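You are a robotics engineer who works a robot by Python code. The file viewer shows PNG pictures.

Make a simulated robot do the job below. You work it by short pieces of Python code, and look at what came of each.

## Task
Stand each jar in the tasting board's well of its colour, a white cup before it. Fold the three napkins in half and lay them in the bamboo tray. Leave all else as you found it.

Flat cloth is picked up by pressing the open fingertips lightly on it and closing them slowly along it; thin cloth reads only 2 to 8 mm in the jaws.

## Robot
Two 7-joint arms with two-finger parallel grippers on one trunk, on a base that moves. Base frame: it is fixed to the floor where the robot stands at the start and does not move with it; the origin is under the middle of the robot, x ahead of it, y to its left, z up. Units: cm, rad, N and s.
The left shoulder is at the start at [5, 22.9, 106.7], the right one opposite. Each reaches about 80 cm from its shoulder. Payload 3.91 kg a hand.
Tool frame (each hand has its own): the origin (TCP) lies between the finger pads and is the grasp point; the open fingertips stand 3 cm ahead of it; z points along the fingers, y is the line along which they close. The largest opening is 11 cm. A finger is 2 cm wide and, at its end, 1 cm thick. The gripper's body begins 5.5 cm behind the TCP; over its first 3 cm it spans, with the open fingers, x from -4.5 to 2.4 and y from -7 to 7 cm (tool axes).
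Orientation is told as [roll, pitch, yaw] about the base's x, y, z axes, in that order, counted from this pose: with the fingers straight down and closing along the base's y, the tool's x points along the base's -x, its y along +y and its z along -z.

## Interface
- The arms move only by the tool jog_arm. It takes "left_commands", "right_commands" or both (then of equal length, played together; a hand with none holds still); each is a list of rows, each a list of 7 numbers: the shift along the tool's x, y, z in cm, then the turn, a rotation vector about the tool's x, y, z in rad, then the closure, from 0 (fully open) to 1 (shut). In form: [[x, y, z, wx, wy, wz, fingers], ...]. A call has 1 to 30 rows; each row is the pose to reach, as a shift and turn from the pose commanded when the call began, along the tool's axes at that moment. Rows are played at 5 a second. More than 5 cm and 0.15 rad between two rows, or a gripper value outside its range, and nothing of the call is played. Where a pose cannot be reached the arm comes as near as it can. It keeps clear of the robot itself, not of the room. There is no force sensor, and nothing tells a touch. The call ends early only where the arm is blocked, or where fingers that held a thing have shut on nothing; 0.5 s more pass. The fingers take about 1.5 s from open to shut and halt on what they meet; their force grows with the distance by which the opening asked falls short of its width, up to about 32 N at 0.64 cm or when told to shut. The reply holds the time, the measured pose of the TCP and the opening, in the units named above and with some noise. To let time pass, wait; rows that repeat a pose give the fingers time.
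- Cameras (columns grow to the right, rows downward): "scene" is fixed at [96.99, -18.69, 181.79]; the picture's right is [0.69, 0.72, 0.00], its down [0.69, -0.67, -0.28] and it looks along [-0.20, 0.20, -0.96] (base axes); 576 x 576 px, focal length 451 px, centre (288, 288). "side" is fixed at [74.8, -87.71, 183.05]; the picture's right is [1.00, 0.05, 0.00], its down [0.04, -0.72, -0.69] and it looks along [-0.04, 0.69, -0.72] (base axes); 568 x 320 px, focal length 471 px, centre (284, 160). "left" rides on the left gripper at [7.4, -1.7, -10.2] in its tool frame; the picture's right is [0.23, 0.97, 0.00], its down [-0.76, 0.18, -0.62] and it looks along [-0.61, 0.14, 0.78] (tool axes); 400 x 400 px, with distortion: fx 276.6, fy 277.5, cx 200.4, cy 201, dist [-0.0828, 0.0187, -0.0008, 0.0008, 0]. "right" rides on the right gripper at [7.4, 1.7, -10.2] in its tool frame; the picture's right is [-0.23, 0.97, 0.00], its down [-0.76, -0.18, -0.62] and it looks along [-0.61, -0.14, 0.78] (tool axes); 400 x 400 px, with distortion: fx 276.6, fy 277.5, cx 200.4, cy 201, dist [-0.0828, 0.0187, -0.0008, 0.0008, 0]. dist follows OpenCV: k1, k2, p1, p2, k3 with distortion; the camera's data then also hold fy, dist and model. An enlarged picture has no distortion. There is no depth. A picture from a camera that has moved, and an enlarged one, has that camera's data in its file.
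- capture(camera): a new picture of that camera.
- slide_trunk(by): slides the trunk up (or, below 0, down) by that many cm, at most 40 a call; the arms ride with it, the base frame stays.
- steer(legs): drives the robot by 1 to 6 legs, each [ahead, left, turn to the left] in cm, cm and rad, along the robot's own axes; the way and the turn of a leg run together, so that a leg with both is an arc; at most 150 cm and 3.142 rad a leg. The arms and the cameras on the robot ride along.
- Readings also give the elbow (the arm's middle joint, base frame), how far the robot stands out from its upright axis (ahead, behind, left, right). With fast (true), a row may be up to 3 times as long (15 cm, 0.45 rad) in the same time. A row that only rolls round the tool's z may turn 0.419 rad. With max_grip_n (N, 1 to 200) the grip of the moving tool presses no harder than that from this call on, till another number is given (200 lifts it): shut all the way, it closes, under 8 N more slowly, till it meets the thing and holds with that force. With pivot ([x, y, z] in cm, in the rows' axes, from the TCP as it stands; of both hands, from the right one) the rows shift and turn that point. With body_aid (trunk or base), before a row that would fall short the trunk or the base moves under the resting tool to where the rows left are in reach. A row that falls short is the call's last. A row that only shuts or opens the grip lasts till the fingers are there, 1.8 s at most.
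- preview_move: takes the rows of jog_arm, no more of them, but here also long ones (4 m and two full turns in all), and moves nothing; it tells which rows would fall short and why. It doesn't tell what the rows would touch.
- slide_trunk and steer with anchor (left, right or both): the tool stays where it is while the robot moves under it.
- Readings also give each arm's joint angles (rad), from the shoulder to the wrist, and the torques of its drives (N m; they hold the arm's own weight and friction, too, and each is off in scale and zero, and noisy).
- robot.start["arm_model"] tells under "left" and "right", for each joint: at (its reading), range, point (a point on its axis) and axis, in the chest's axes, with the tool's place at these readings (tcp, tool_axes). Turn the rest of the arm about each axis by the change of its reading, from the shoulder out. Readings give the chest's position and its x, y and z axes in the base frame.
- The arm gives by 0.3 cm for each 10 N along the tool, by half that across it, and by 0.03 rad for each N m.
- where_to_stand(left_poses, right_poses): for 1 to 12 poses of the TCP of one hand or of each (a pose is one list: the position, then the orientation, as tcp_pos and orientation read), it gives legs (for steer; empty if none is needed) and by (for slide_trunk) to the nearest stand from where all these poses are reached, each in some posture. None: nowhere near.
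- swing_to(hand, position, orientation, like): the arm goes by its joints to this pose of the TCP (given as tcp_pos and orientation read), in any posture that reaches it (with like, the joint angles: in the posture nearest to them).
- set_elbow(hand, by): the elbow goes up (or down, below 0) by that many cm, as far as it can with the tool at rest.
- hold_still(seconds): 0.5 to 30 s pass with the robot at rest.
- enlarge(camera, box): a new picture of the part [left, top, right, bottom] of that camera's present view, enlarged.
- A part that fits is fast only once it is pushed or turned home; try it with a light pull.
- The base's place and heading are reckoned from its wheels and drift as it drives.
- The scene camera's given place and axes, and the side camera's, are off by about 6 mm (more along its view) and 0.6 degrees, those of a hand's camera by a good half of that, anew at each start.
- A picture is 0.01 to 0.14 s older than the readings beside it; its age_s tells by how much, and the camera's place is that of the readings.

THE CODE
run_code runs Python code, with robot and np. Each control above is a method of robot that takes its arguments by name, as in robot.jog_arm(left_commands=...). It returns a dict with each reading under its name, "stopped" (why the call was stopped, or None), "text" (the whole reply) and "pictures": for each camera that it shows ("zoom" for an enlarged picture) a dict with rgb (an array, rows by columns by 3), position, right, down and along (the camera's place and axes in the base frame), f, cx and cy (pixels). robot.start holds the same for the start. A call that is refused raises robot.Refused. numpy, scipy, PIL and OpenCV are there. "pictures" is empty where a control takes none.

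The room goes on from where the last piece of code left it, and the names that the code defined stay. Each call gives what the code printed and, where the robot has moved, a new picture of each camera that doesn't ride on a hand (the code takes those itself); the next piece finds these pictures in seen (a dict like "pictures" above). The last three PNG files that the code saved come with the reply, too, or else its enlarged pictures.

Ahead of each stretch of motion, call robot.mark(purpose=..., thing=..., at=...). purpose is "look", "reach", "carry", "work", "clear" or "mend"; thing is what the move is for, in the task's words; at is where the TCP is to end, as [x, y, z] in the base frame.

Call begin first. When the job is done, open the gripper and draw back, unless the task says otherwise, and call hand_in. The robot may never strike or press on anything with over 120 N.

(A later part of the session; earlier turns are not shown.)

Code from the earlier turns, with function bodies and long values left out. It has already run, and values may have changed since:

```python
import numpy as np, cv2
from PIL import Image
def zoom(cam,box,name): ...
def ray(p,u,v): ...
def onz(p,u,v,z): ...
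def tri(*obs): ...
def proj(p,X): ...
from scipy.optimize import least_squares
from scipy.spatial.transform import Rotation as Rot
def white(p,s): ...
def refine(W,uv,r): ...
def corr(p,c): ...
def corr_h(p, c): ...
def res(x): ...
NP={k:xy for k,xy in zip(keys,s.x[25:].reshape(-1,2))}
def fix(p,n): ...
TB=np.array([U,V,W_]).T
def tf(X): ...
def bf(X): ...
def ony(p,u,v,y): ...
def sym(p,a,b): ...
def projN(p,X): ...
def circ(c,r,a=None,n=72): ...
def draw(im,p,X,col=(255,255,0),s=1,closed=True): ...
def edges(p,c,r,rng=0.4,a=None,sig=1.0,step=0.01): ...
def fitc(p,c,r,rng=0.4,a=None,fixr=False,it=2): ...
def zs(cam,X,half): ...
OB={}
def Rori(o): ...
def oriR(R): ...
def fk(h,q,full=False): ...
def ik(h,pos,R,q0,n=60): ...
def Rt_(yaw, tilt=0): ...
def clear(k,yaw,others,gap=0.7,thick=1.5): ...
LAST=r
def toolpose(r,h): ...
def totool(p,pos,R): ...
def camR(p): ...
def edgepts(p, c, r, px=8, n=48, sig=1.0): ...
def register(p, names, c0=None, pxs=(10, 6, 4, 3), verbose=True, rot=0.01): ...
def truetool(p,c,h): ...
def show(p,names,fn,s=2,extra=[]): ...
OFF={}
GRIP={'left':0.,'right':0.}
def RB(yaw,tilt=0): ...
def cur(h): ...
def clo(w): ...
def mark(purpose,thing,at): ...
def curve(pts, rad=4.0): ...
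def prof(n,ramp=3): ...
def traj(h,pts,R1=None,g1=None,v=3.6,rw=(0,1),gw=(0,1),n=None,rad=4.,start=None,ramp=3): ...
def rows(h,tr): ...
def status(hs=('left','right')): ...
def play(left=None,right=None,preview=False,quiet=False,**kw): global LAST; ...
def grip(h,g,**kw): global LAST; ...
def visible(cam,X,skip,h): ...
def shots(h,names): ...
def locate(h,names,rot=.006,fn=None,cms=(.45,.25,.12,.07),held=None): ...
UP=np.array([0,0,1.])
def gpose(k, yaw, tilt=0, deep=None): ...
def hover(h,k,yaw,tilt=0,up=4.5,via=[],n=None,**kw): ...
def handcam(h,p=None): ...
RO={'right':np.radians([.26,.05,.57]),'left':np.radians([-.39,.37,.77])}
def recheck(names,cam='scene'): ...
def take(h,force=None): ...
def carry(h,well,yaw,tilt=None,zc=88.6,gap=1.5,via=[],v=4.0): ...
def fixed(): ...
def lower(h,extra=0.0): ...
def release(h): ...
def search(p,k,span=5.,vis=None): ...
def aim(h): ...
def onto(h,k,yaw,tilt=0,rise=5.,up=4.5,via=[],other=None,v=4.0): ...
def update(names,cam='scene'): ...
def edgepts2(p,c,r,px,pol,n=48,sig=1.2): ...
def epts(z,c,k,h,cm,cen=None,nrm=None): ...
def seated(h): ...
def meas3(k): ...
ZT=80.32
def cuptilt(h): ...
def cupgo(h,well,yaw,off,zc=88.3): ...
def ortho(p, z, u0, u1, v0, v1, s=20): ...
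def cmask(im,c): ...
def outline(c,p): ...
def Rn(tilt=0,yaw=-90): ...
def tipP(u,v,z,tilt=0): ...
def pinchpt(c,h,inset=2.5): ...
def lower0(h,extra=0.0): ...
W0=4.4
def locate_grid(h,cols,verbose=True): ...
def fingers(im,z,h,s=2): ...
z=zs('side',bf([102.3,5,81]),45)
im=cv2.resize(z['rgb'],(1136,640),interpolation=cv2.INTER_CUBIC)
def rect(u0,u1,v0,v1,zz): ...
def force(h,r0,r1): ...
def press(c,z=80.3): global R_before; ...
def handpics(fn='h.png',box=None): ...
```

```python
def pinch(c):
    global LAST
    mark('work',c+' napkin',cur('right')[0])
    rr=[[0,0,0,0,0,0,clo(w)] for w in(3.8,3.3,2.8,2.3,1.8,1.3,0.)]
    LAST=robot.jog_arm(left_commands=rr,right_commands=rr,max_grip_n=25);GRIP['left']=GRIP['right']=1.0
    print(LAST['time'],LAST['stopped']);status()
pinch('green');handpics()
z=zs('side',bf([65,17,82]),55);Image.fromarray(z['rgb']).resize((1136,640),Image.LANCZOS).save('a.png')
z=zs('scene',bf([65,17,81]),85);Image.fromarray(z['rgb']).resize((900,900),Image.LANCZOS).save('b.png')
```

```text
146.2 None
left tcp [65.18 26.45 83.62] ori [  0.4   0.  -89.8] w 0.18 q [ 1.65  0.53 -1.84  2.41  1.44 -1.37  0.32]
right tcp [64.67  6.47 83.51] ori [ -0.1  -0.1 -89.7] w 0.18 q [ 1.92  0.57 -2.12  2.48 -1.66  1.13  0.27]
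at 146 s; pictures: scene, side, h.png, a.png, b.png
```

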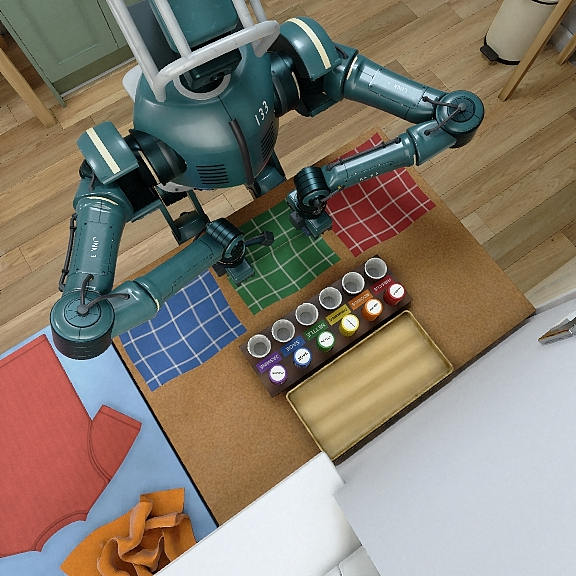

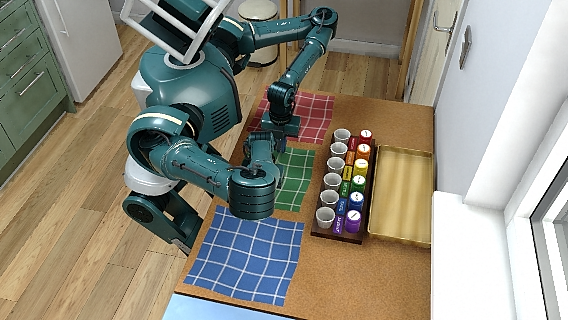

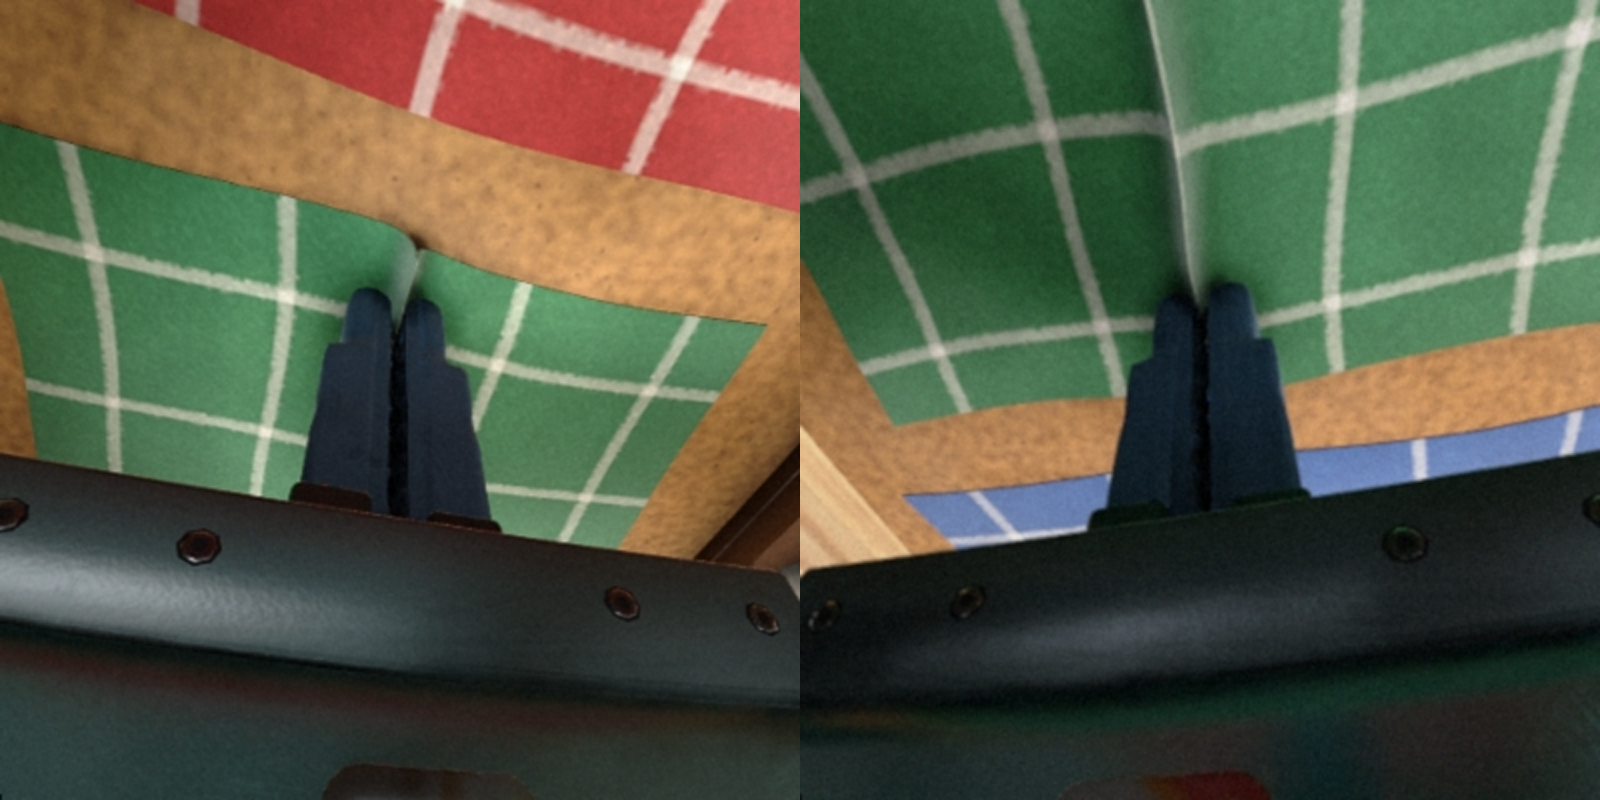

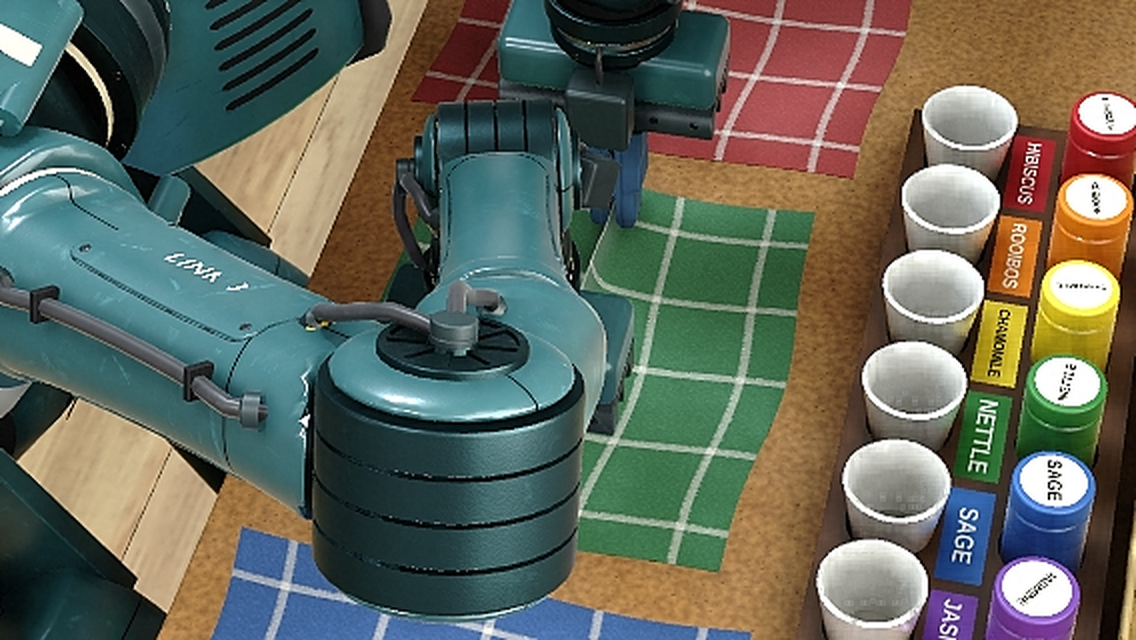

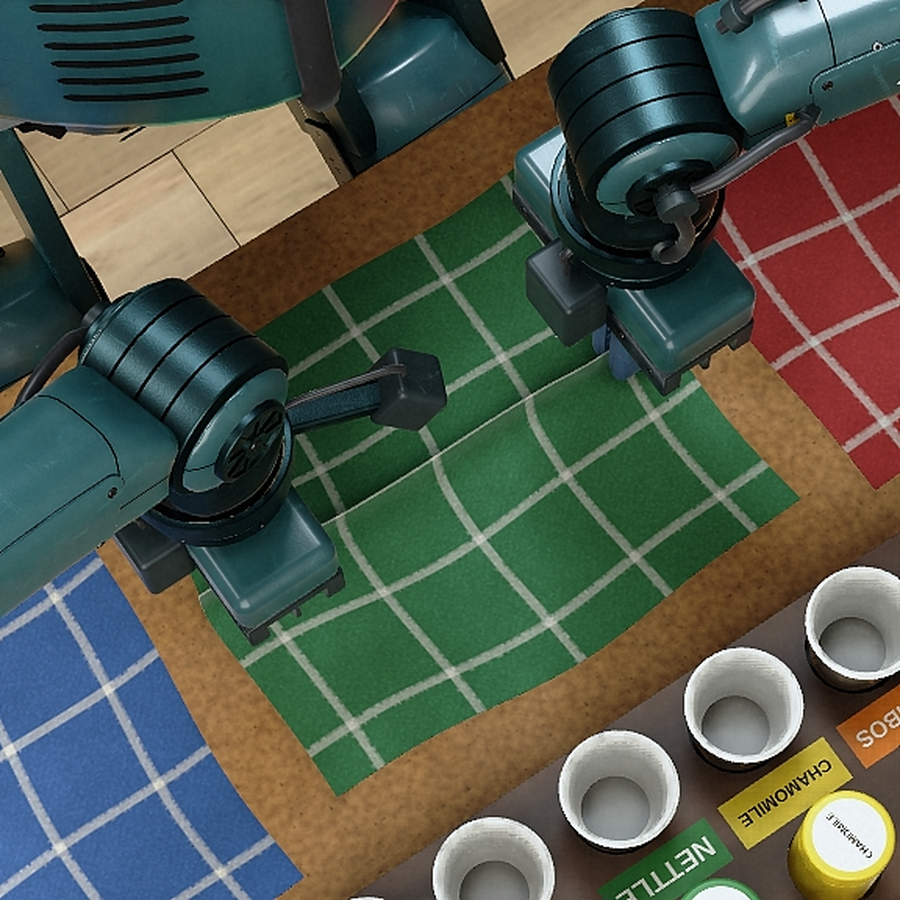

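```python
def tips(h):
    p,R=cur(h);return tf(p+3*R[:,2])
def tiltof(h):
    z=TB.T@cur(h)[1][:,2];return np.degrees(np.arctan2(z[0],-z[2]))
def two(way,v=3.0,rad=4.,ramp=3,g=None,n=None):
    # way: rows of (u, v_mid, z, tilt) for the middle between the two fingertips; half spacing HS
    a,b=tips('left'),tips('right');m0=(a+b)/2;d0=(a-b)/2;t0=(tiltof('left')+tiltof('right'))/2
    P4=[np.r_[m0,t0*.02]]+[np.array([w[0],w[1],w[2],w[3]*.02]) for w in way]
    out,s=curve(P4,rad)
    for m in ([n] if n else range(3,31)):
        f=prof(m,ramp);Q=np.stack([np.interp(f*s[-1],s,out[:,k]) for k in range(4)],1)
        if np.diff(np.r_[0,f]).max()*s[-1]<=v and np.abs(np.diff(np.r_[t0,Q[:,3]/.02])).max()<7: break
    tr={'left':[],'right':[]}
    for i in range(m):
        d=d0+(np.array([0,HS,0])-d0)*f[i]
        for h,sg in(('left',1),('right',-1)):
            X=Q[i,:3]+sg*d;tr[h].append((*tipP(*X,Q[i,3]/.02),GRIP[h] if g is None else g))
    return tr
def ok2(tr):
    t=robot.preview_move(left_commands=rows('left',tr['left']),right_commands=rows('right',tr['right']))['text']
    if 'every row' not in t: print(t)
    return 'every row' in t
a,b=tips('left'),tips('right');HS=np.linalg.norm((a-b)[:2])/2-.08;vm=(a[1]+b[1])/2;print(a,b,HS)
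tr=two([(65.2,vm,96,0),(71,16.9,102,0)],v=2.4,rad=6)
if ok2(tr):
    mark('work','green napkin',tr['right'][-1][0]);play(**tr)
    handpics()
    z=zs('side',bf([71,17,95]),60);Image.fromarray(z['rgb']).resize((1136,640),Image.LANCZOS).save('a.png')
    z=zs('scene',bf([71,17,95]),85);Image.fromarray(z['rgb']).resize((900,900),Image.LANCZOS).save('b.png')
```

```text
[65.2  26.45 80.62] [64.66  6.46 80.51] 9.915214547164565
t 149.3 rows 13
left tcp [ 71.14  26.86 104.65] ori [ -0.3  -0.1 -90.2] w 0.18 q [ 2.    0.59 -1.44  2.08  2.07 -1.7  -0.02]
right tcp [ 70.93   6.92 104.8 ] ori [  0.4   0.2 -90.3] w 0.18 q [ 2.27  0.67 -1.73  2.13 -0.96  1.54 -0.16]
at 150 s; pictures: scene, side, h.png, a.png, b.png
```

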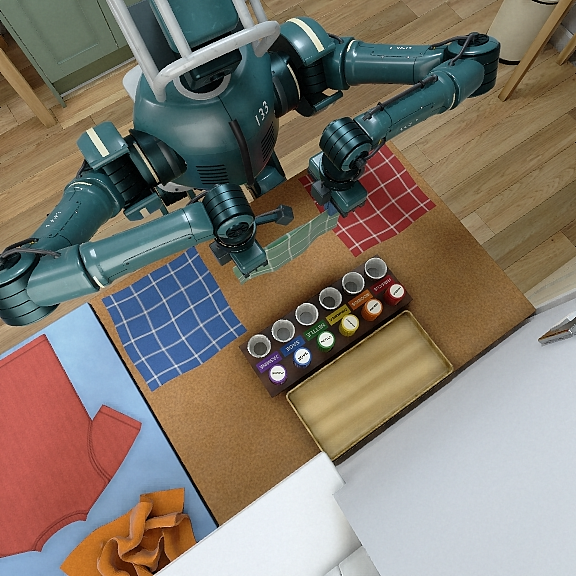

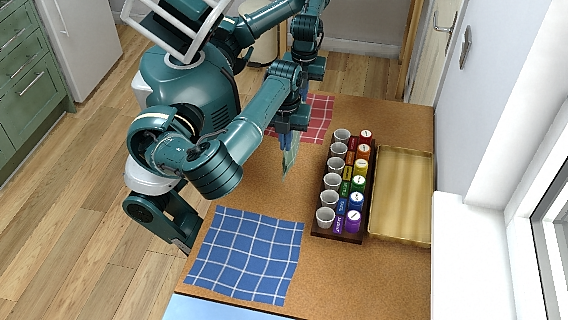

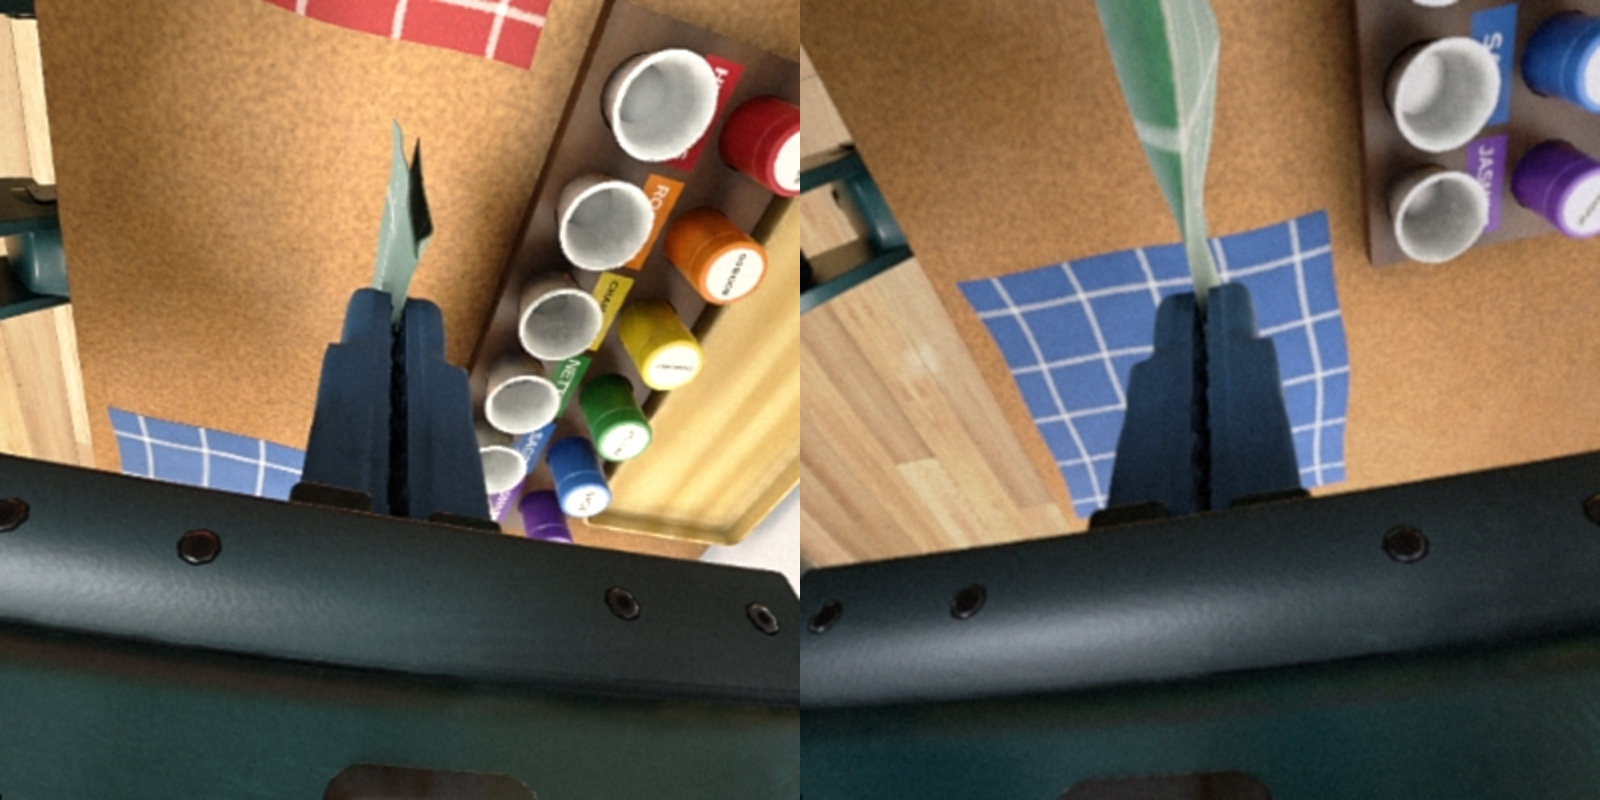

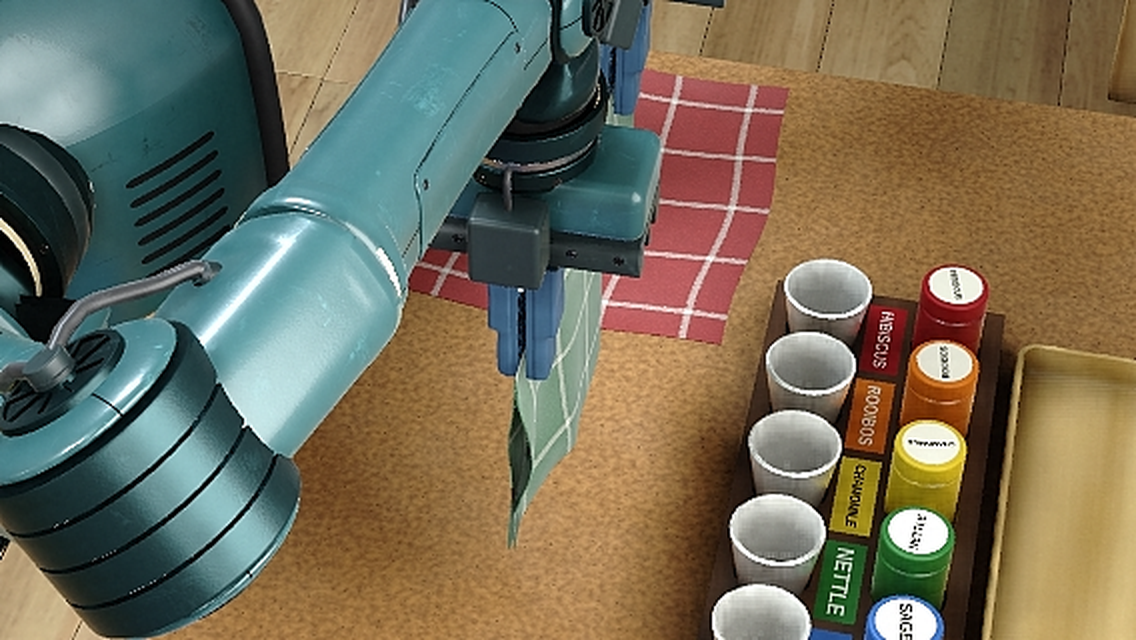

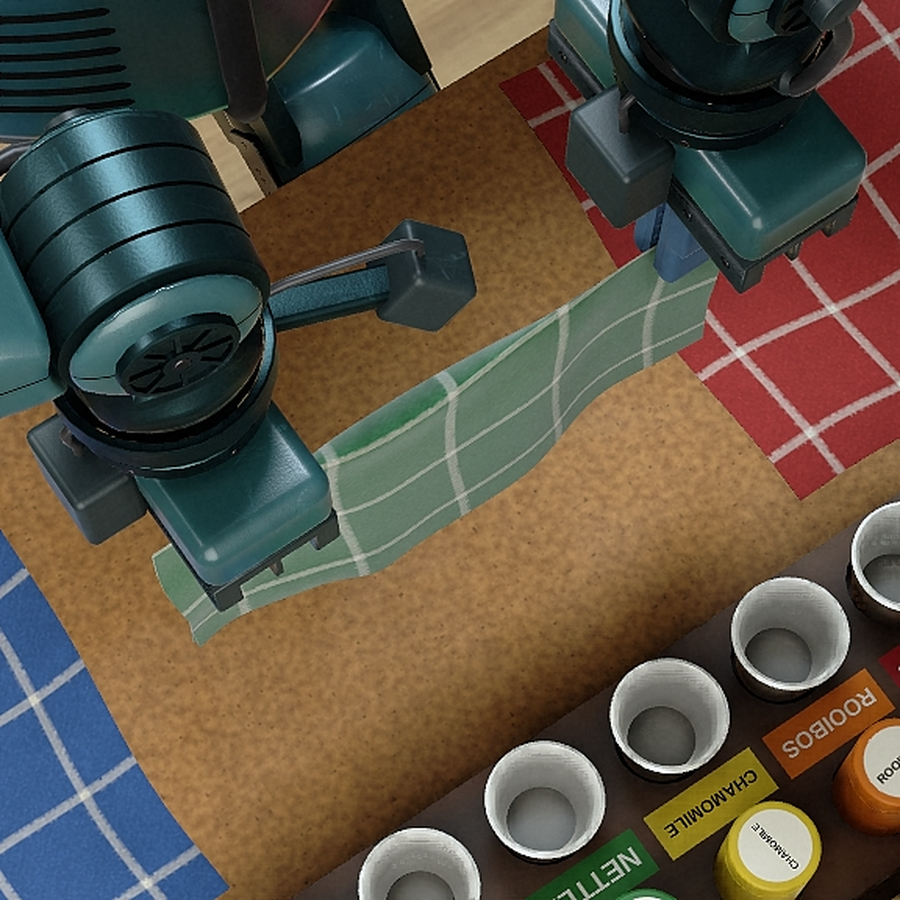

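```python
zs1=zs('side',bf([71,17,95]),60);zs2=zs('scene',bf([71,17,95]),85)
X,e=tri((zs1,256,273.5),(zs2,198*.64,643*.64));print('bottom corner',tf(X),e,tips('right'))
L=tips('right')[2]-X[2]
if 9<L<12.6:
    tr=two([(99,16.9,102,22),(107.3,16.9,80.8+L+1.8,30)],v=3.0,rad=6,ramp=4)
    if ok2(tr):
        OFF0={h:OFF[h].copy() for h in OFF}
        mark('carry','green napkin',tr['right'][-1][0]);play(**tr)
        OFF['left']=np.array([.58,.08,.6]);OFF['right']=np.array([.5,.28,.69]);print(tips('left'),tips('right'))
        handpics()
        z=zs('side',bf([103,12,86]),50);Image.fromarray(z['rgb']).resize((1136,640),Image.LANCZOS).save('a.png');zs1=z
        z=zs('scene',bf([102,17,86]),95);Image.fromarray(z['rgb']).resize((900,900),Image.LANCZOS).save('b.png');zs2=z
```

```text
bottom corner [70.58  5.09 90.7 ] [np.float64(0.009924188825243102), np.float64(0.009924188825203229)] [ 70.95   6.93 101.8 ]
t 153.9 rows 17
left tcp [105.88  26.89  96.26] ori [ 29.8   0.  -90. ] w 0.22 q [ 1.73  0.27 -1.67  1.1   1.33 -1.24 -0.69]
right tcp [105.78   7.06  96.28] ori [ 30.   -0.2 -89.8] w 0.18 q [ 1.86  0.31 -1.92  1.15 -1.61  1.1  -0.69]
[106.98  27.02  93.69] [107.03   7.24  93.79]
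at 154 s; pictures: scene, side, h.png, a.png, b.png
```

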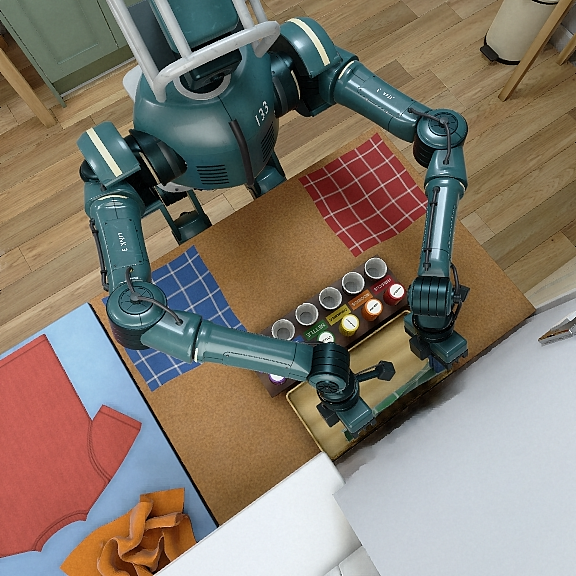

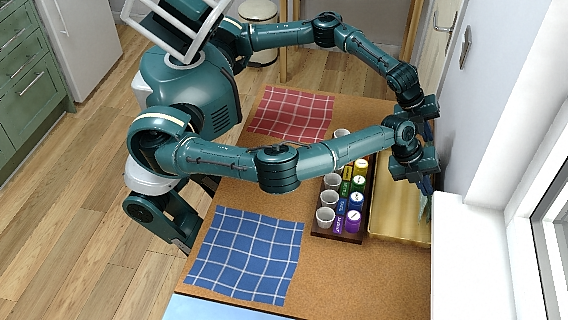

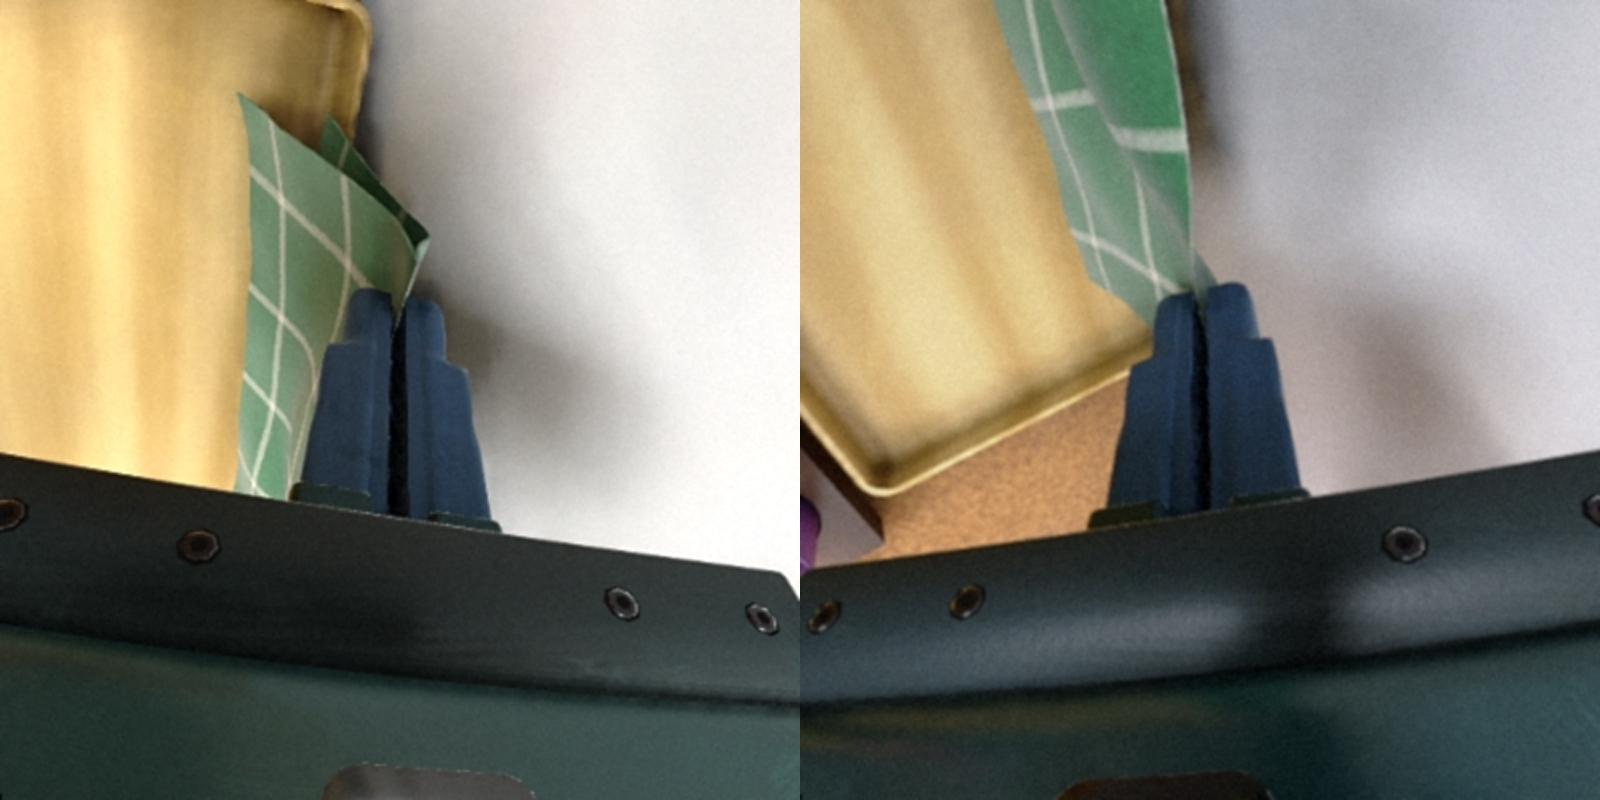

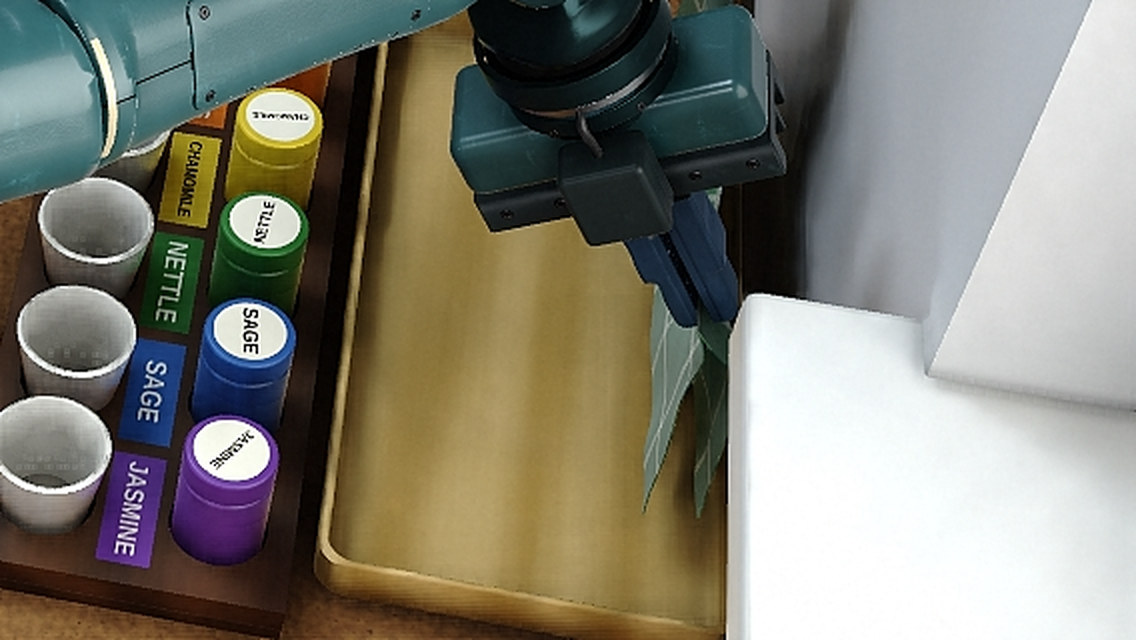

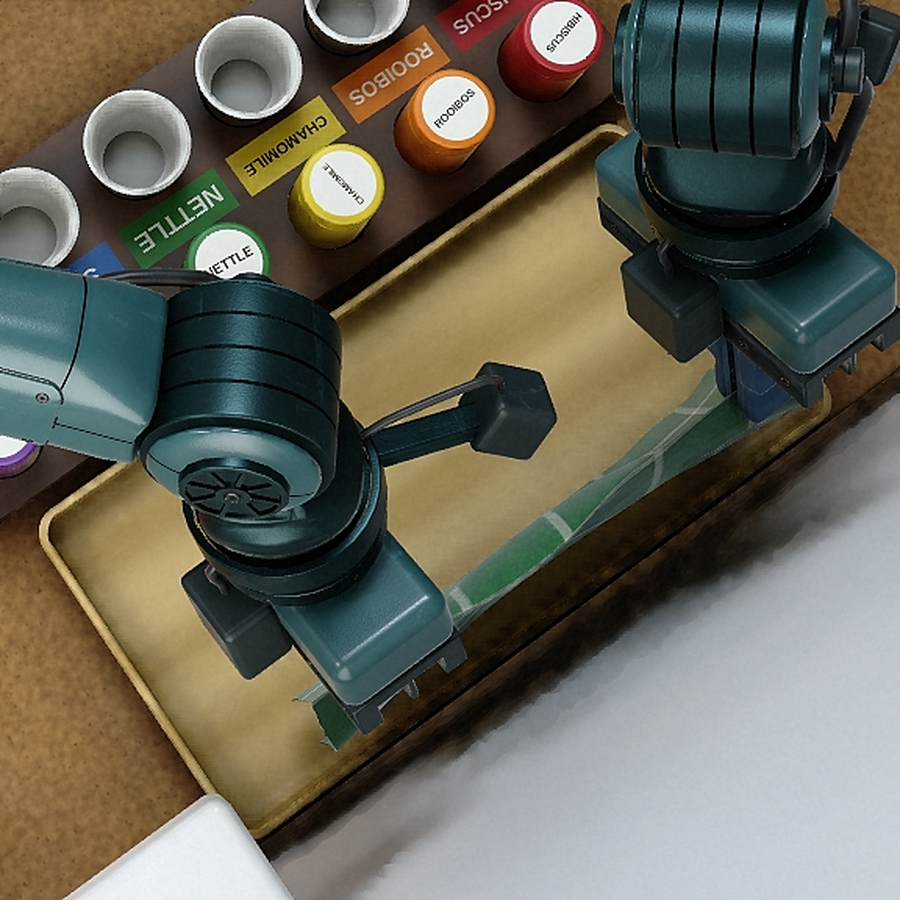

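```python
for n,a,b in(('near',(644,516),(292,699)),('far',(699,518),(321,742))):
    X,e=tri((zs1,a[0]/2,a[1]/2),(zs2,b[0]*.64,b[1]*.64));print(n,tf(X),np.array(e))
print('fingertip',tf(tri((zs1,697/2,326/2),(zs2,345*.64,712*.64))[0]))
z=zs('side',bf([105,6,86]),30);im=cv2.resize(z['rgb'],(1136,640),interpolation=cv2.INTER_CUBIC);fingers(im,z,'right');Image.fromarray(im).save('a.png');zs1=z
z=zs('scene',bf([106,5,84]),48);Image.fromarray(z['rgb']).resize((1152,1152),Image.LANCZOS).save('b.png');zs2=z
RO['left']=np.radians([0,.1,.4]);g=handcam('left');im=cv2.resize(g['rgb'],(800,800),interpolation=cv2.INTER_CUBIC)
draw(im,g,np.array([bf([u,v,82.6]) for u,v in [(100,33.5),(105,33.5),(110.7,33.5),(110.7,28),(110.7,22)]]),(255,0,0),s=2,closed=False)
for uv in((237,93),(328,115)):print(tf(onz(g,uv[0]/2,uv[1]/2,82.7)))
Image.fromarray(im).save('c.png')
```

```text
near [106.82   5.39  82.49] [0.06 0.06]
far [108.92   5.35  83.05] [0.04 0.04]
fingertip [106.99   6.02  93.8 ]
[105.83  29.94  82.7 ]
[109.48  29.56  82.7 ]
at 154 s; pictures: a.png, b.png, c.png
```

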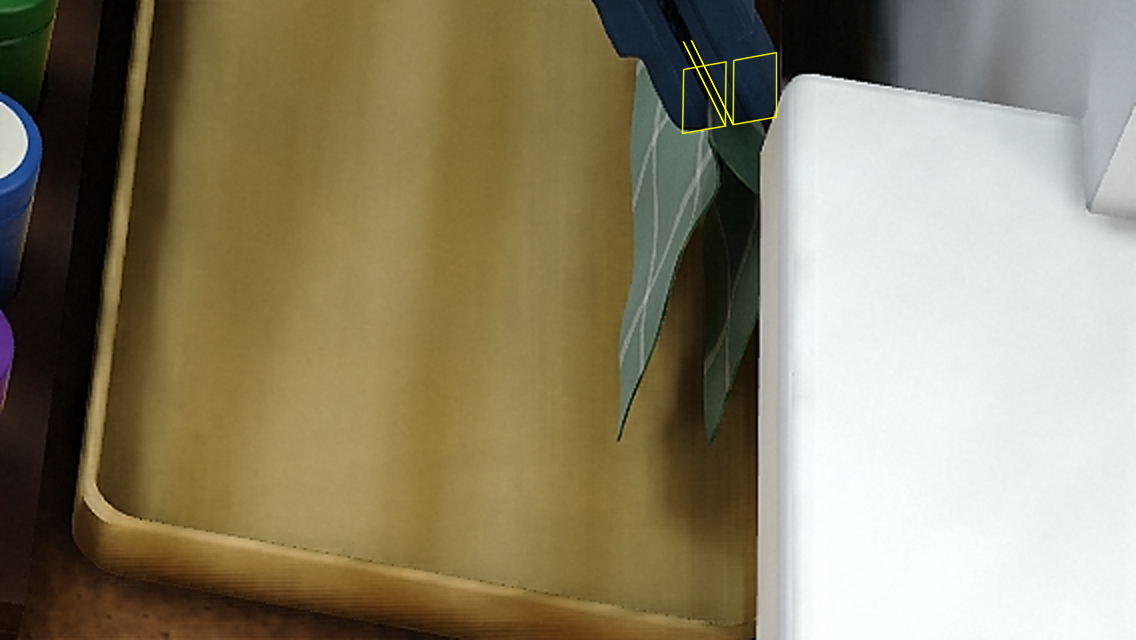

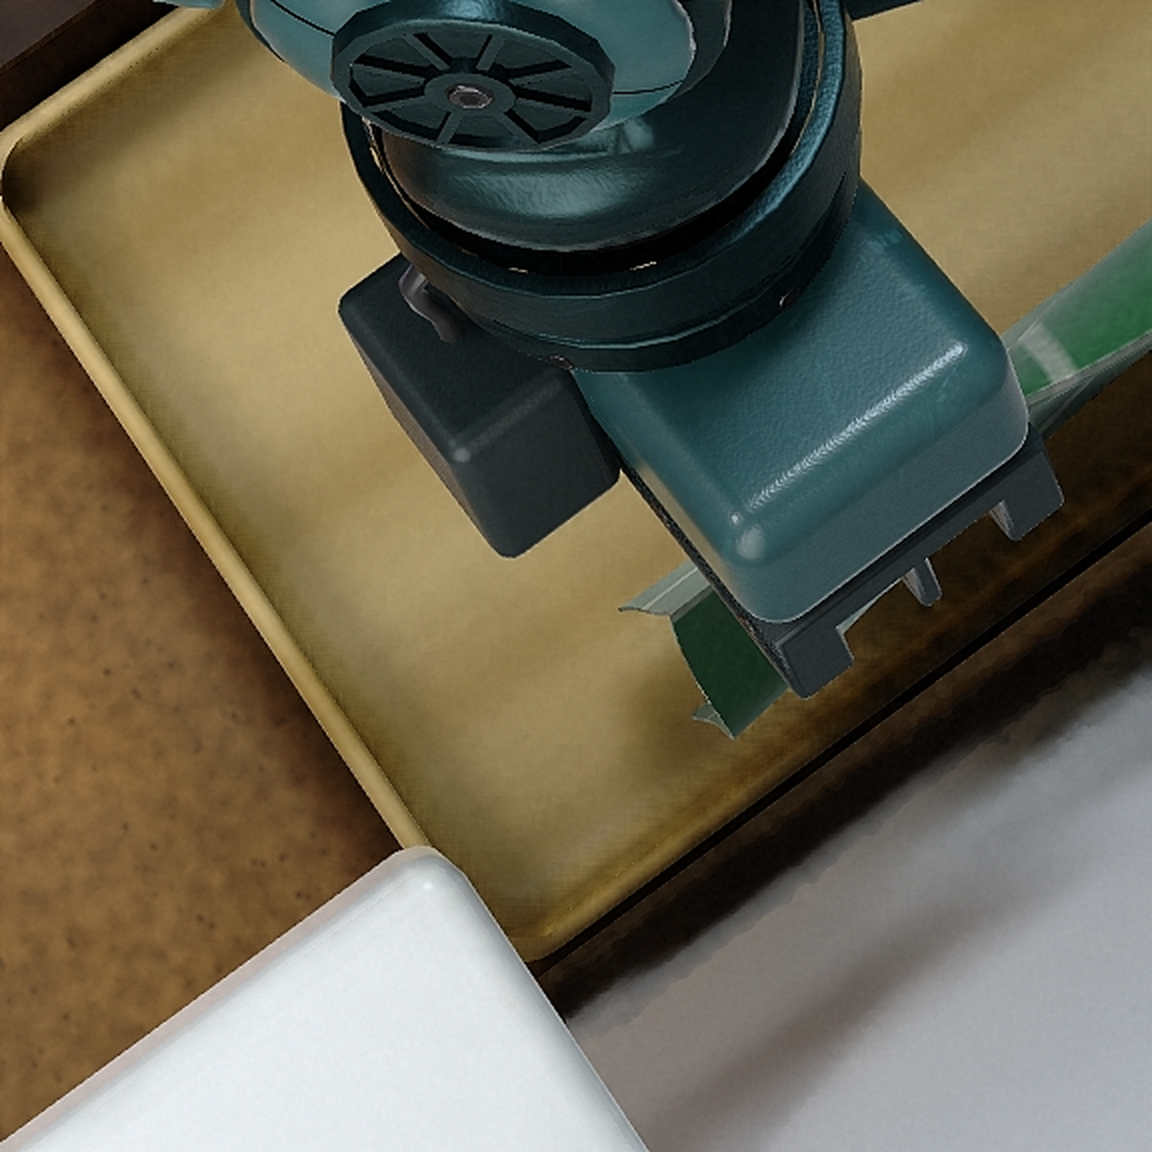

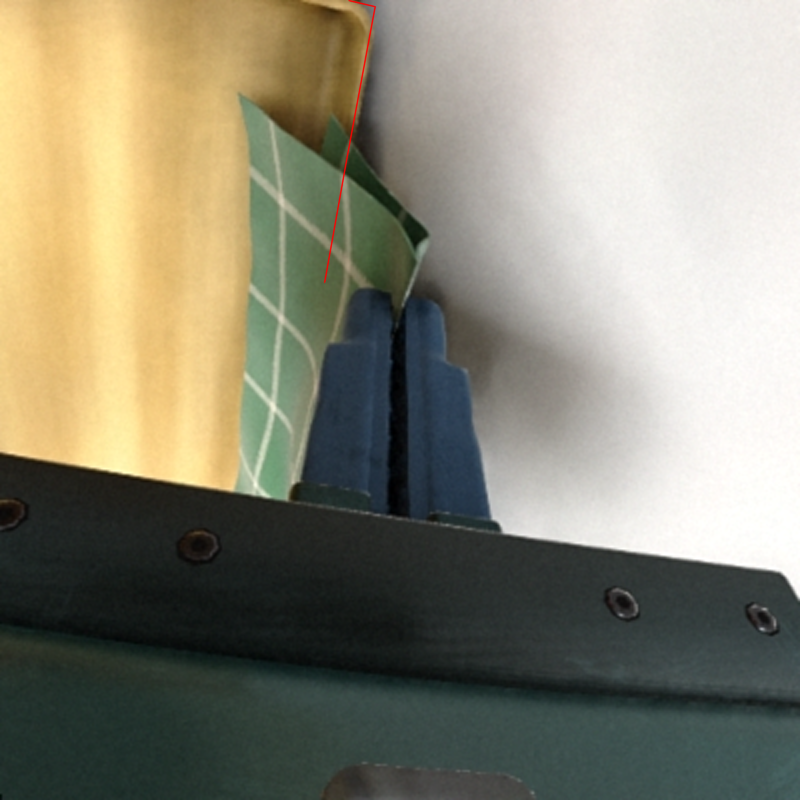

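```python
HS=9.9
def look(fa=bf([102,10,83]),half=42):
    z=zs('side',fa,half);Image.fromarray(z['rgb']).resize((1136,640),Image.LANCZOS).save('a.png')
    z2=zs('scene',bf([102,17,82]),90);Image.fromarray(z2['rgb']).resize((900,900),Image.LANCZOS).save('b.png');return z,z2
tr=two([(107.4,16.9,92.7,29),(108.1,16.9,92.1,27),(106,16.9,91,25),(102.5,16.9,88,20),(99.5,16.9,84.7,14),(97.3,16.9,81.6,10)],v=1.25,rad=1.5,ramp=2)
if ok2(tr):
    mark('carry','green napkin',tr['right'][-1][0]);R_before=LAST;play(**tr);print(tips('left'),tips('right'))
    handpics();look()
```

```text
t 158.1 rows 16
left tcp [96.77 26.83 84.54] ori [ 10.1   0.2 -89.9] w 0.18 q [ 1.57  0.33 -1.71  1.27  1.47 -1.34 -0.61]
right tcp [96.77  7.01 84.53] ori [  9.8   0.  -90.1] w 0.18 q [ 1.72  0.37 -1.96  1.31 -1.48  1.18 -0.64]
[97.3  26.85 81.59] [97.28  7.01 81.57]
at 158 s; pictures: scene, side, h.png, a.png, b.png
```

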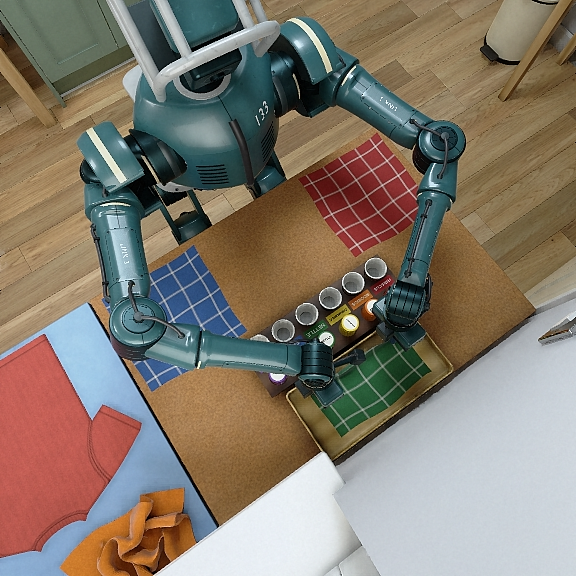

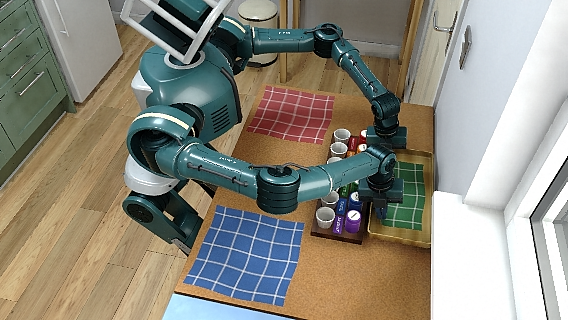

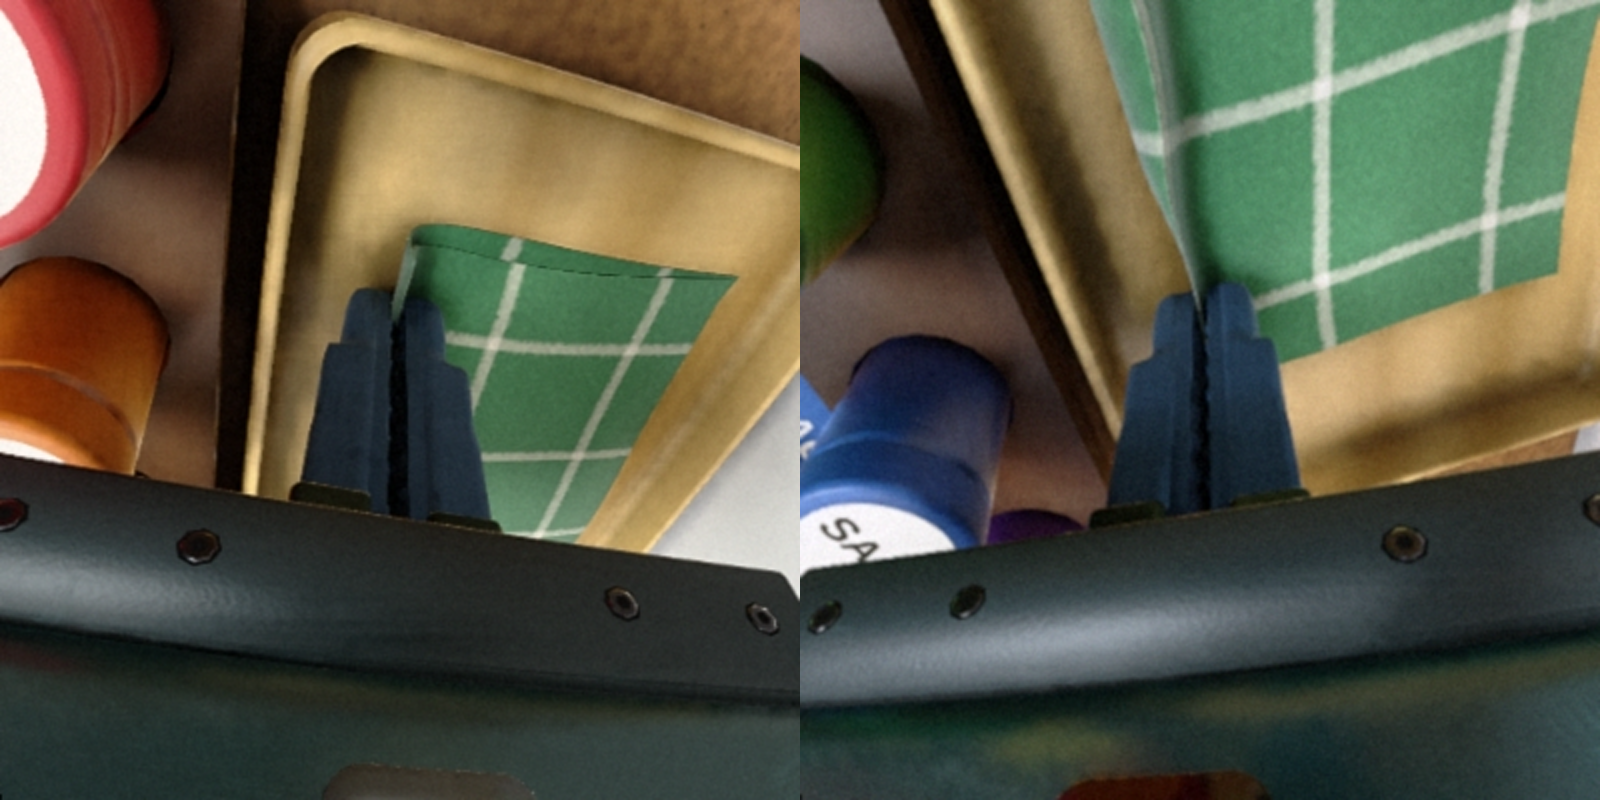

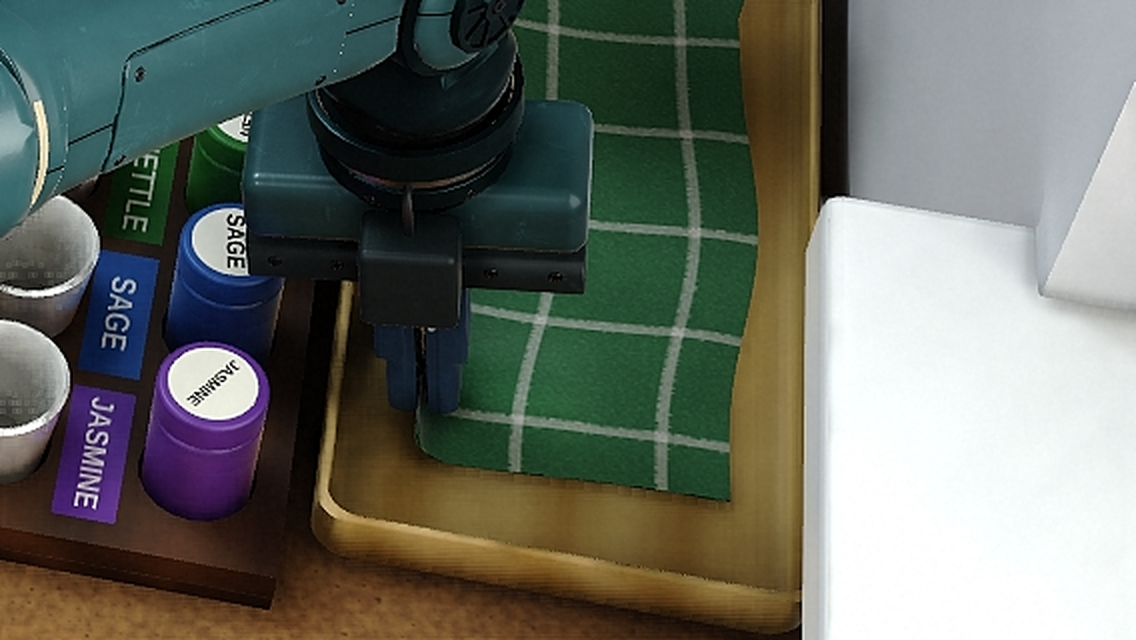

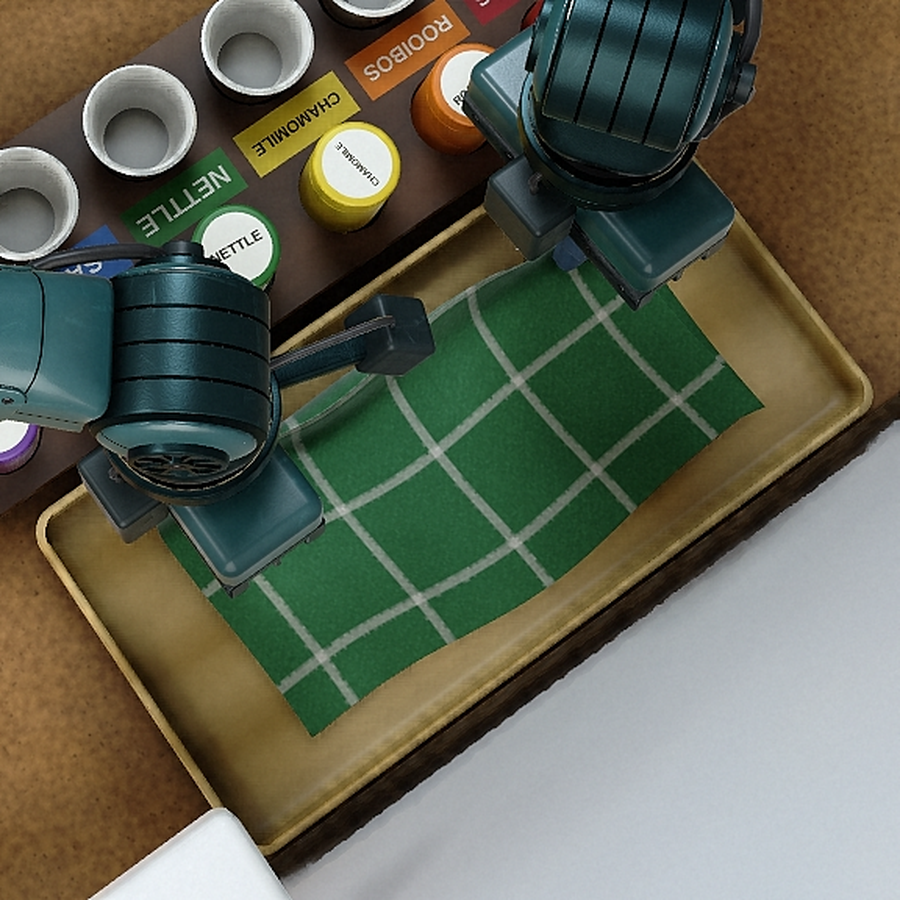

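```python
def letgo(c):
    global LAST
    mark('clear',c+' napkin',cur('right')[0]+9*UP)
    rr=[[0,0,0,0,0,0,clo(2.1)]]
    LAST=robot.jog_arm(left_commands=rr,right_commands=rr);GRIP['left']=GRIP['right']=clo(2.1)
letgo('green')
tr=two([(97.3,16.9,85,9),(96.5,16.9,90.5,6)],v=2.0,ramp=2)
play(**tr);handpics();look()
```

```text
t 160.4 rows 7
left tcp [96.11 26.83 93.49] ori [  6.3  -0.1 -90. ] w 2.11 q [ 1.71  0.33 -1.64  1.23  1.62 -1.52 -0.67]
right tcp [96.15  7.01 93.57] ori [  6.    0.1 -90.2] w 2.11 q [ 1.85  0.38 -1.87  1.27 -1.34  1.4  -0.71]
at 160 s; pictures: scene, side, h.png, a.png, b.png
```

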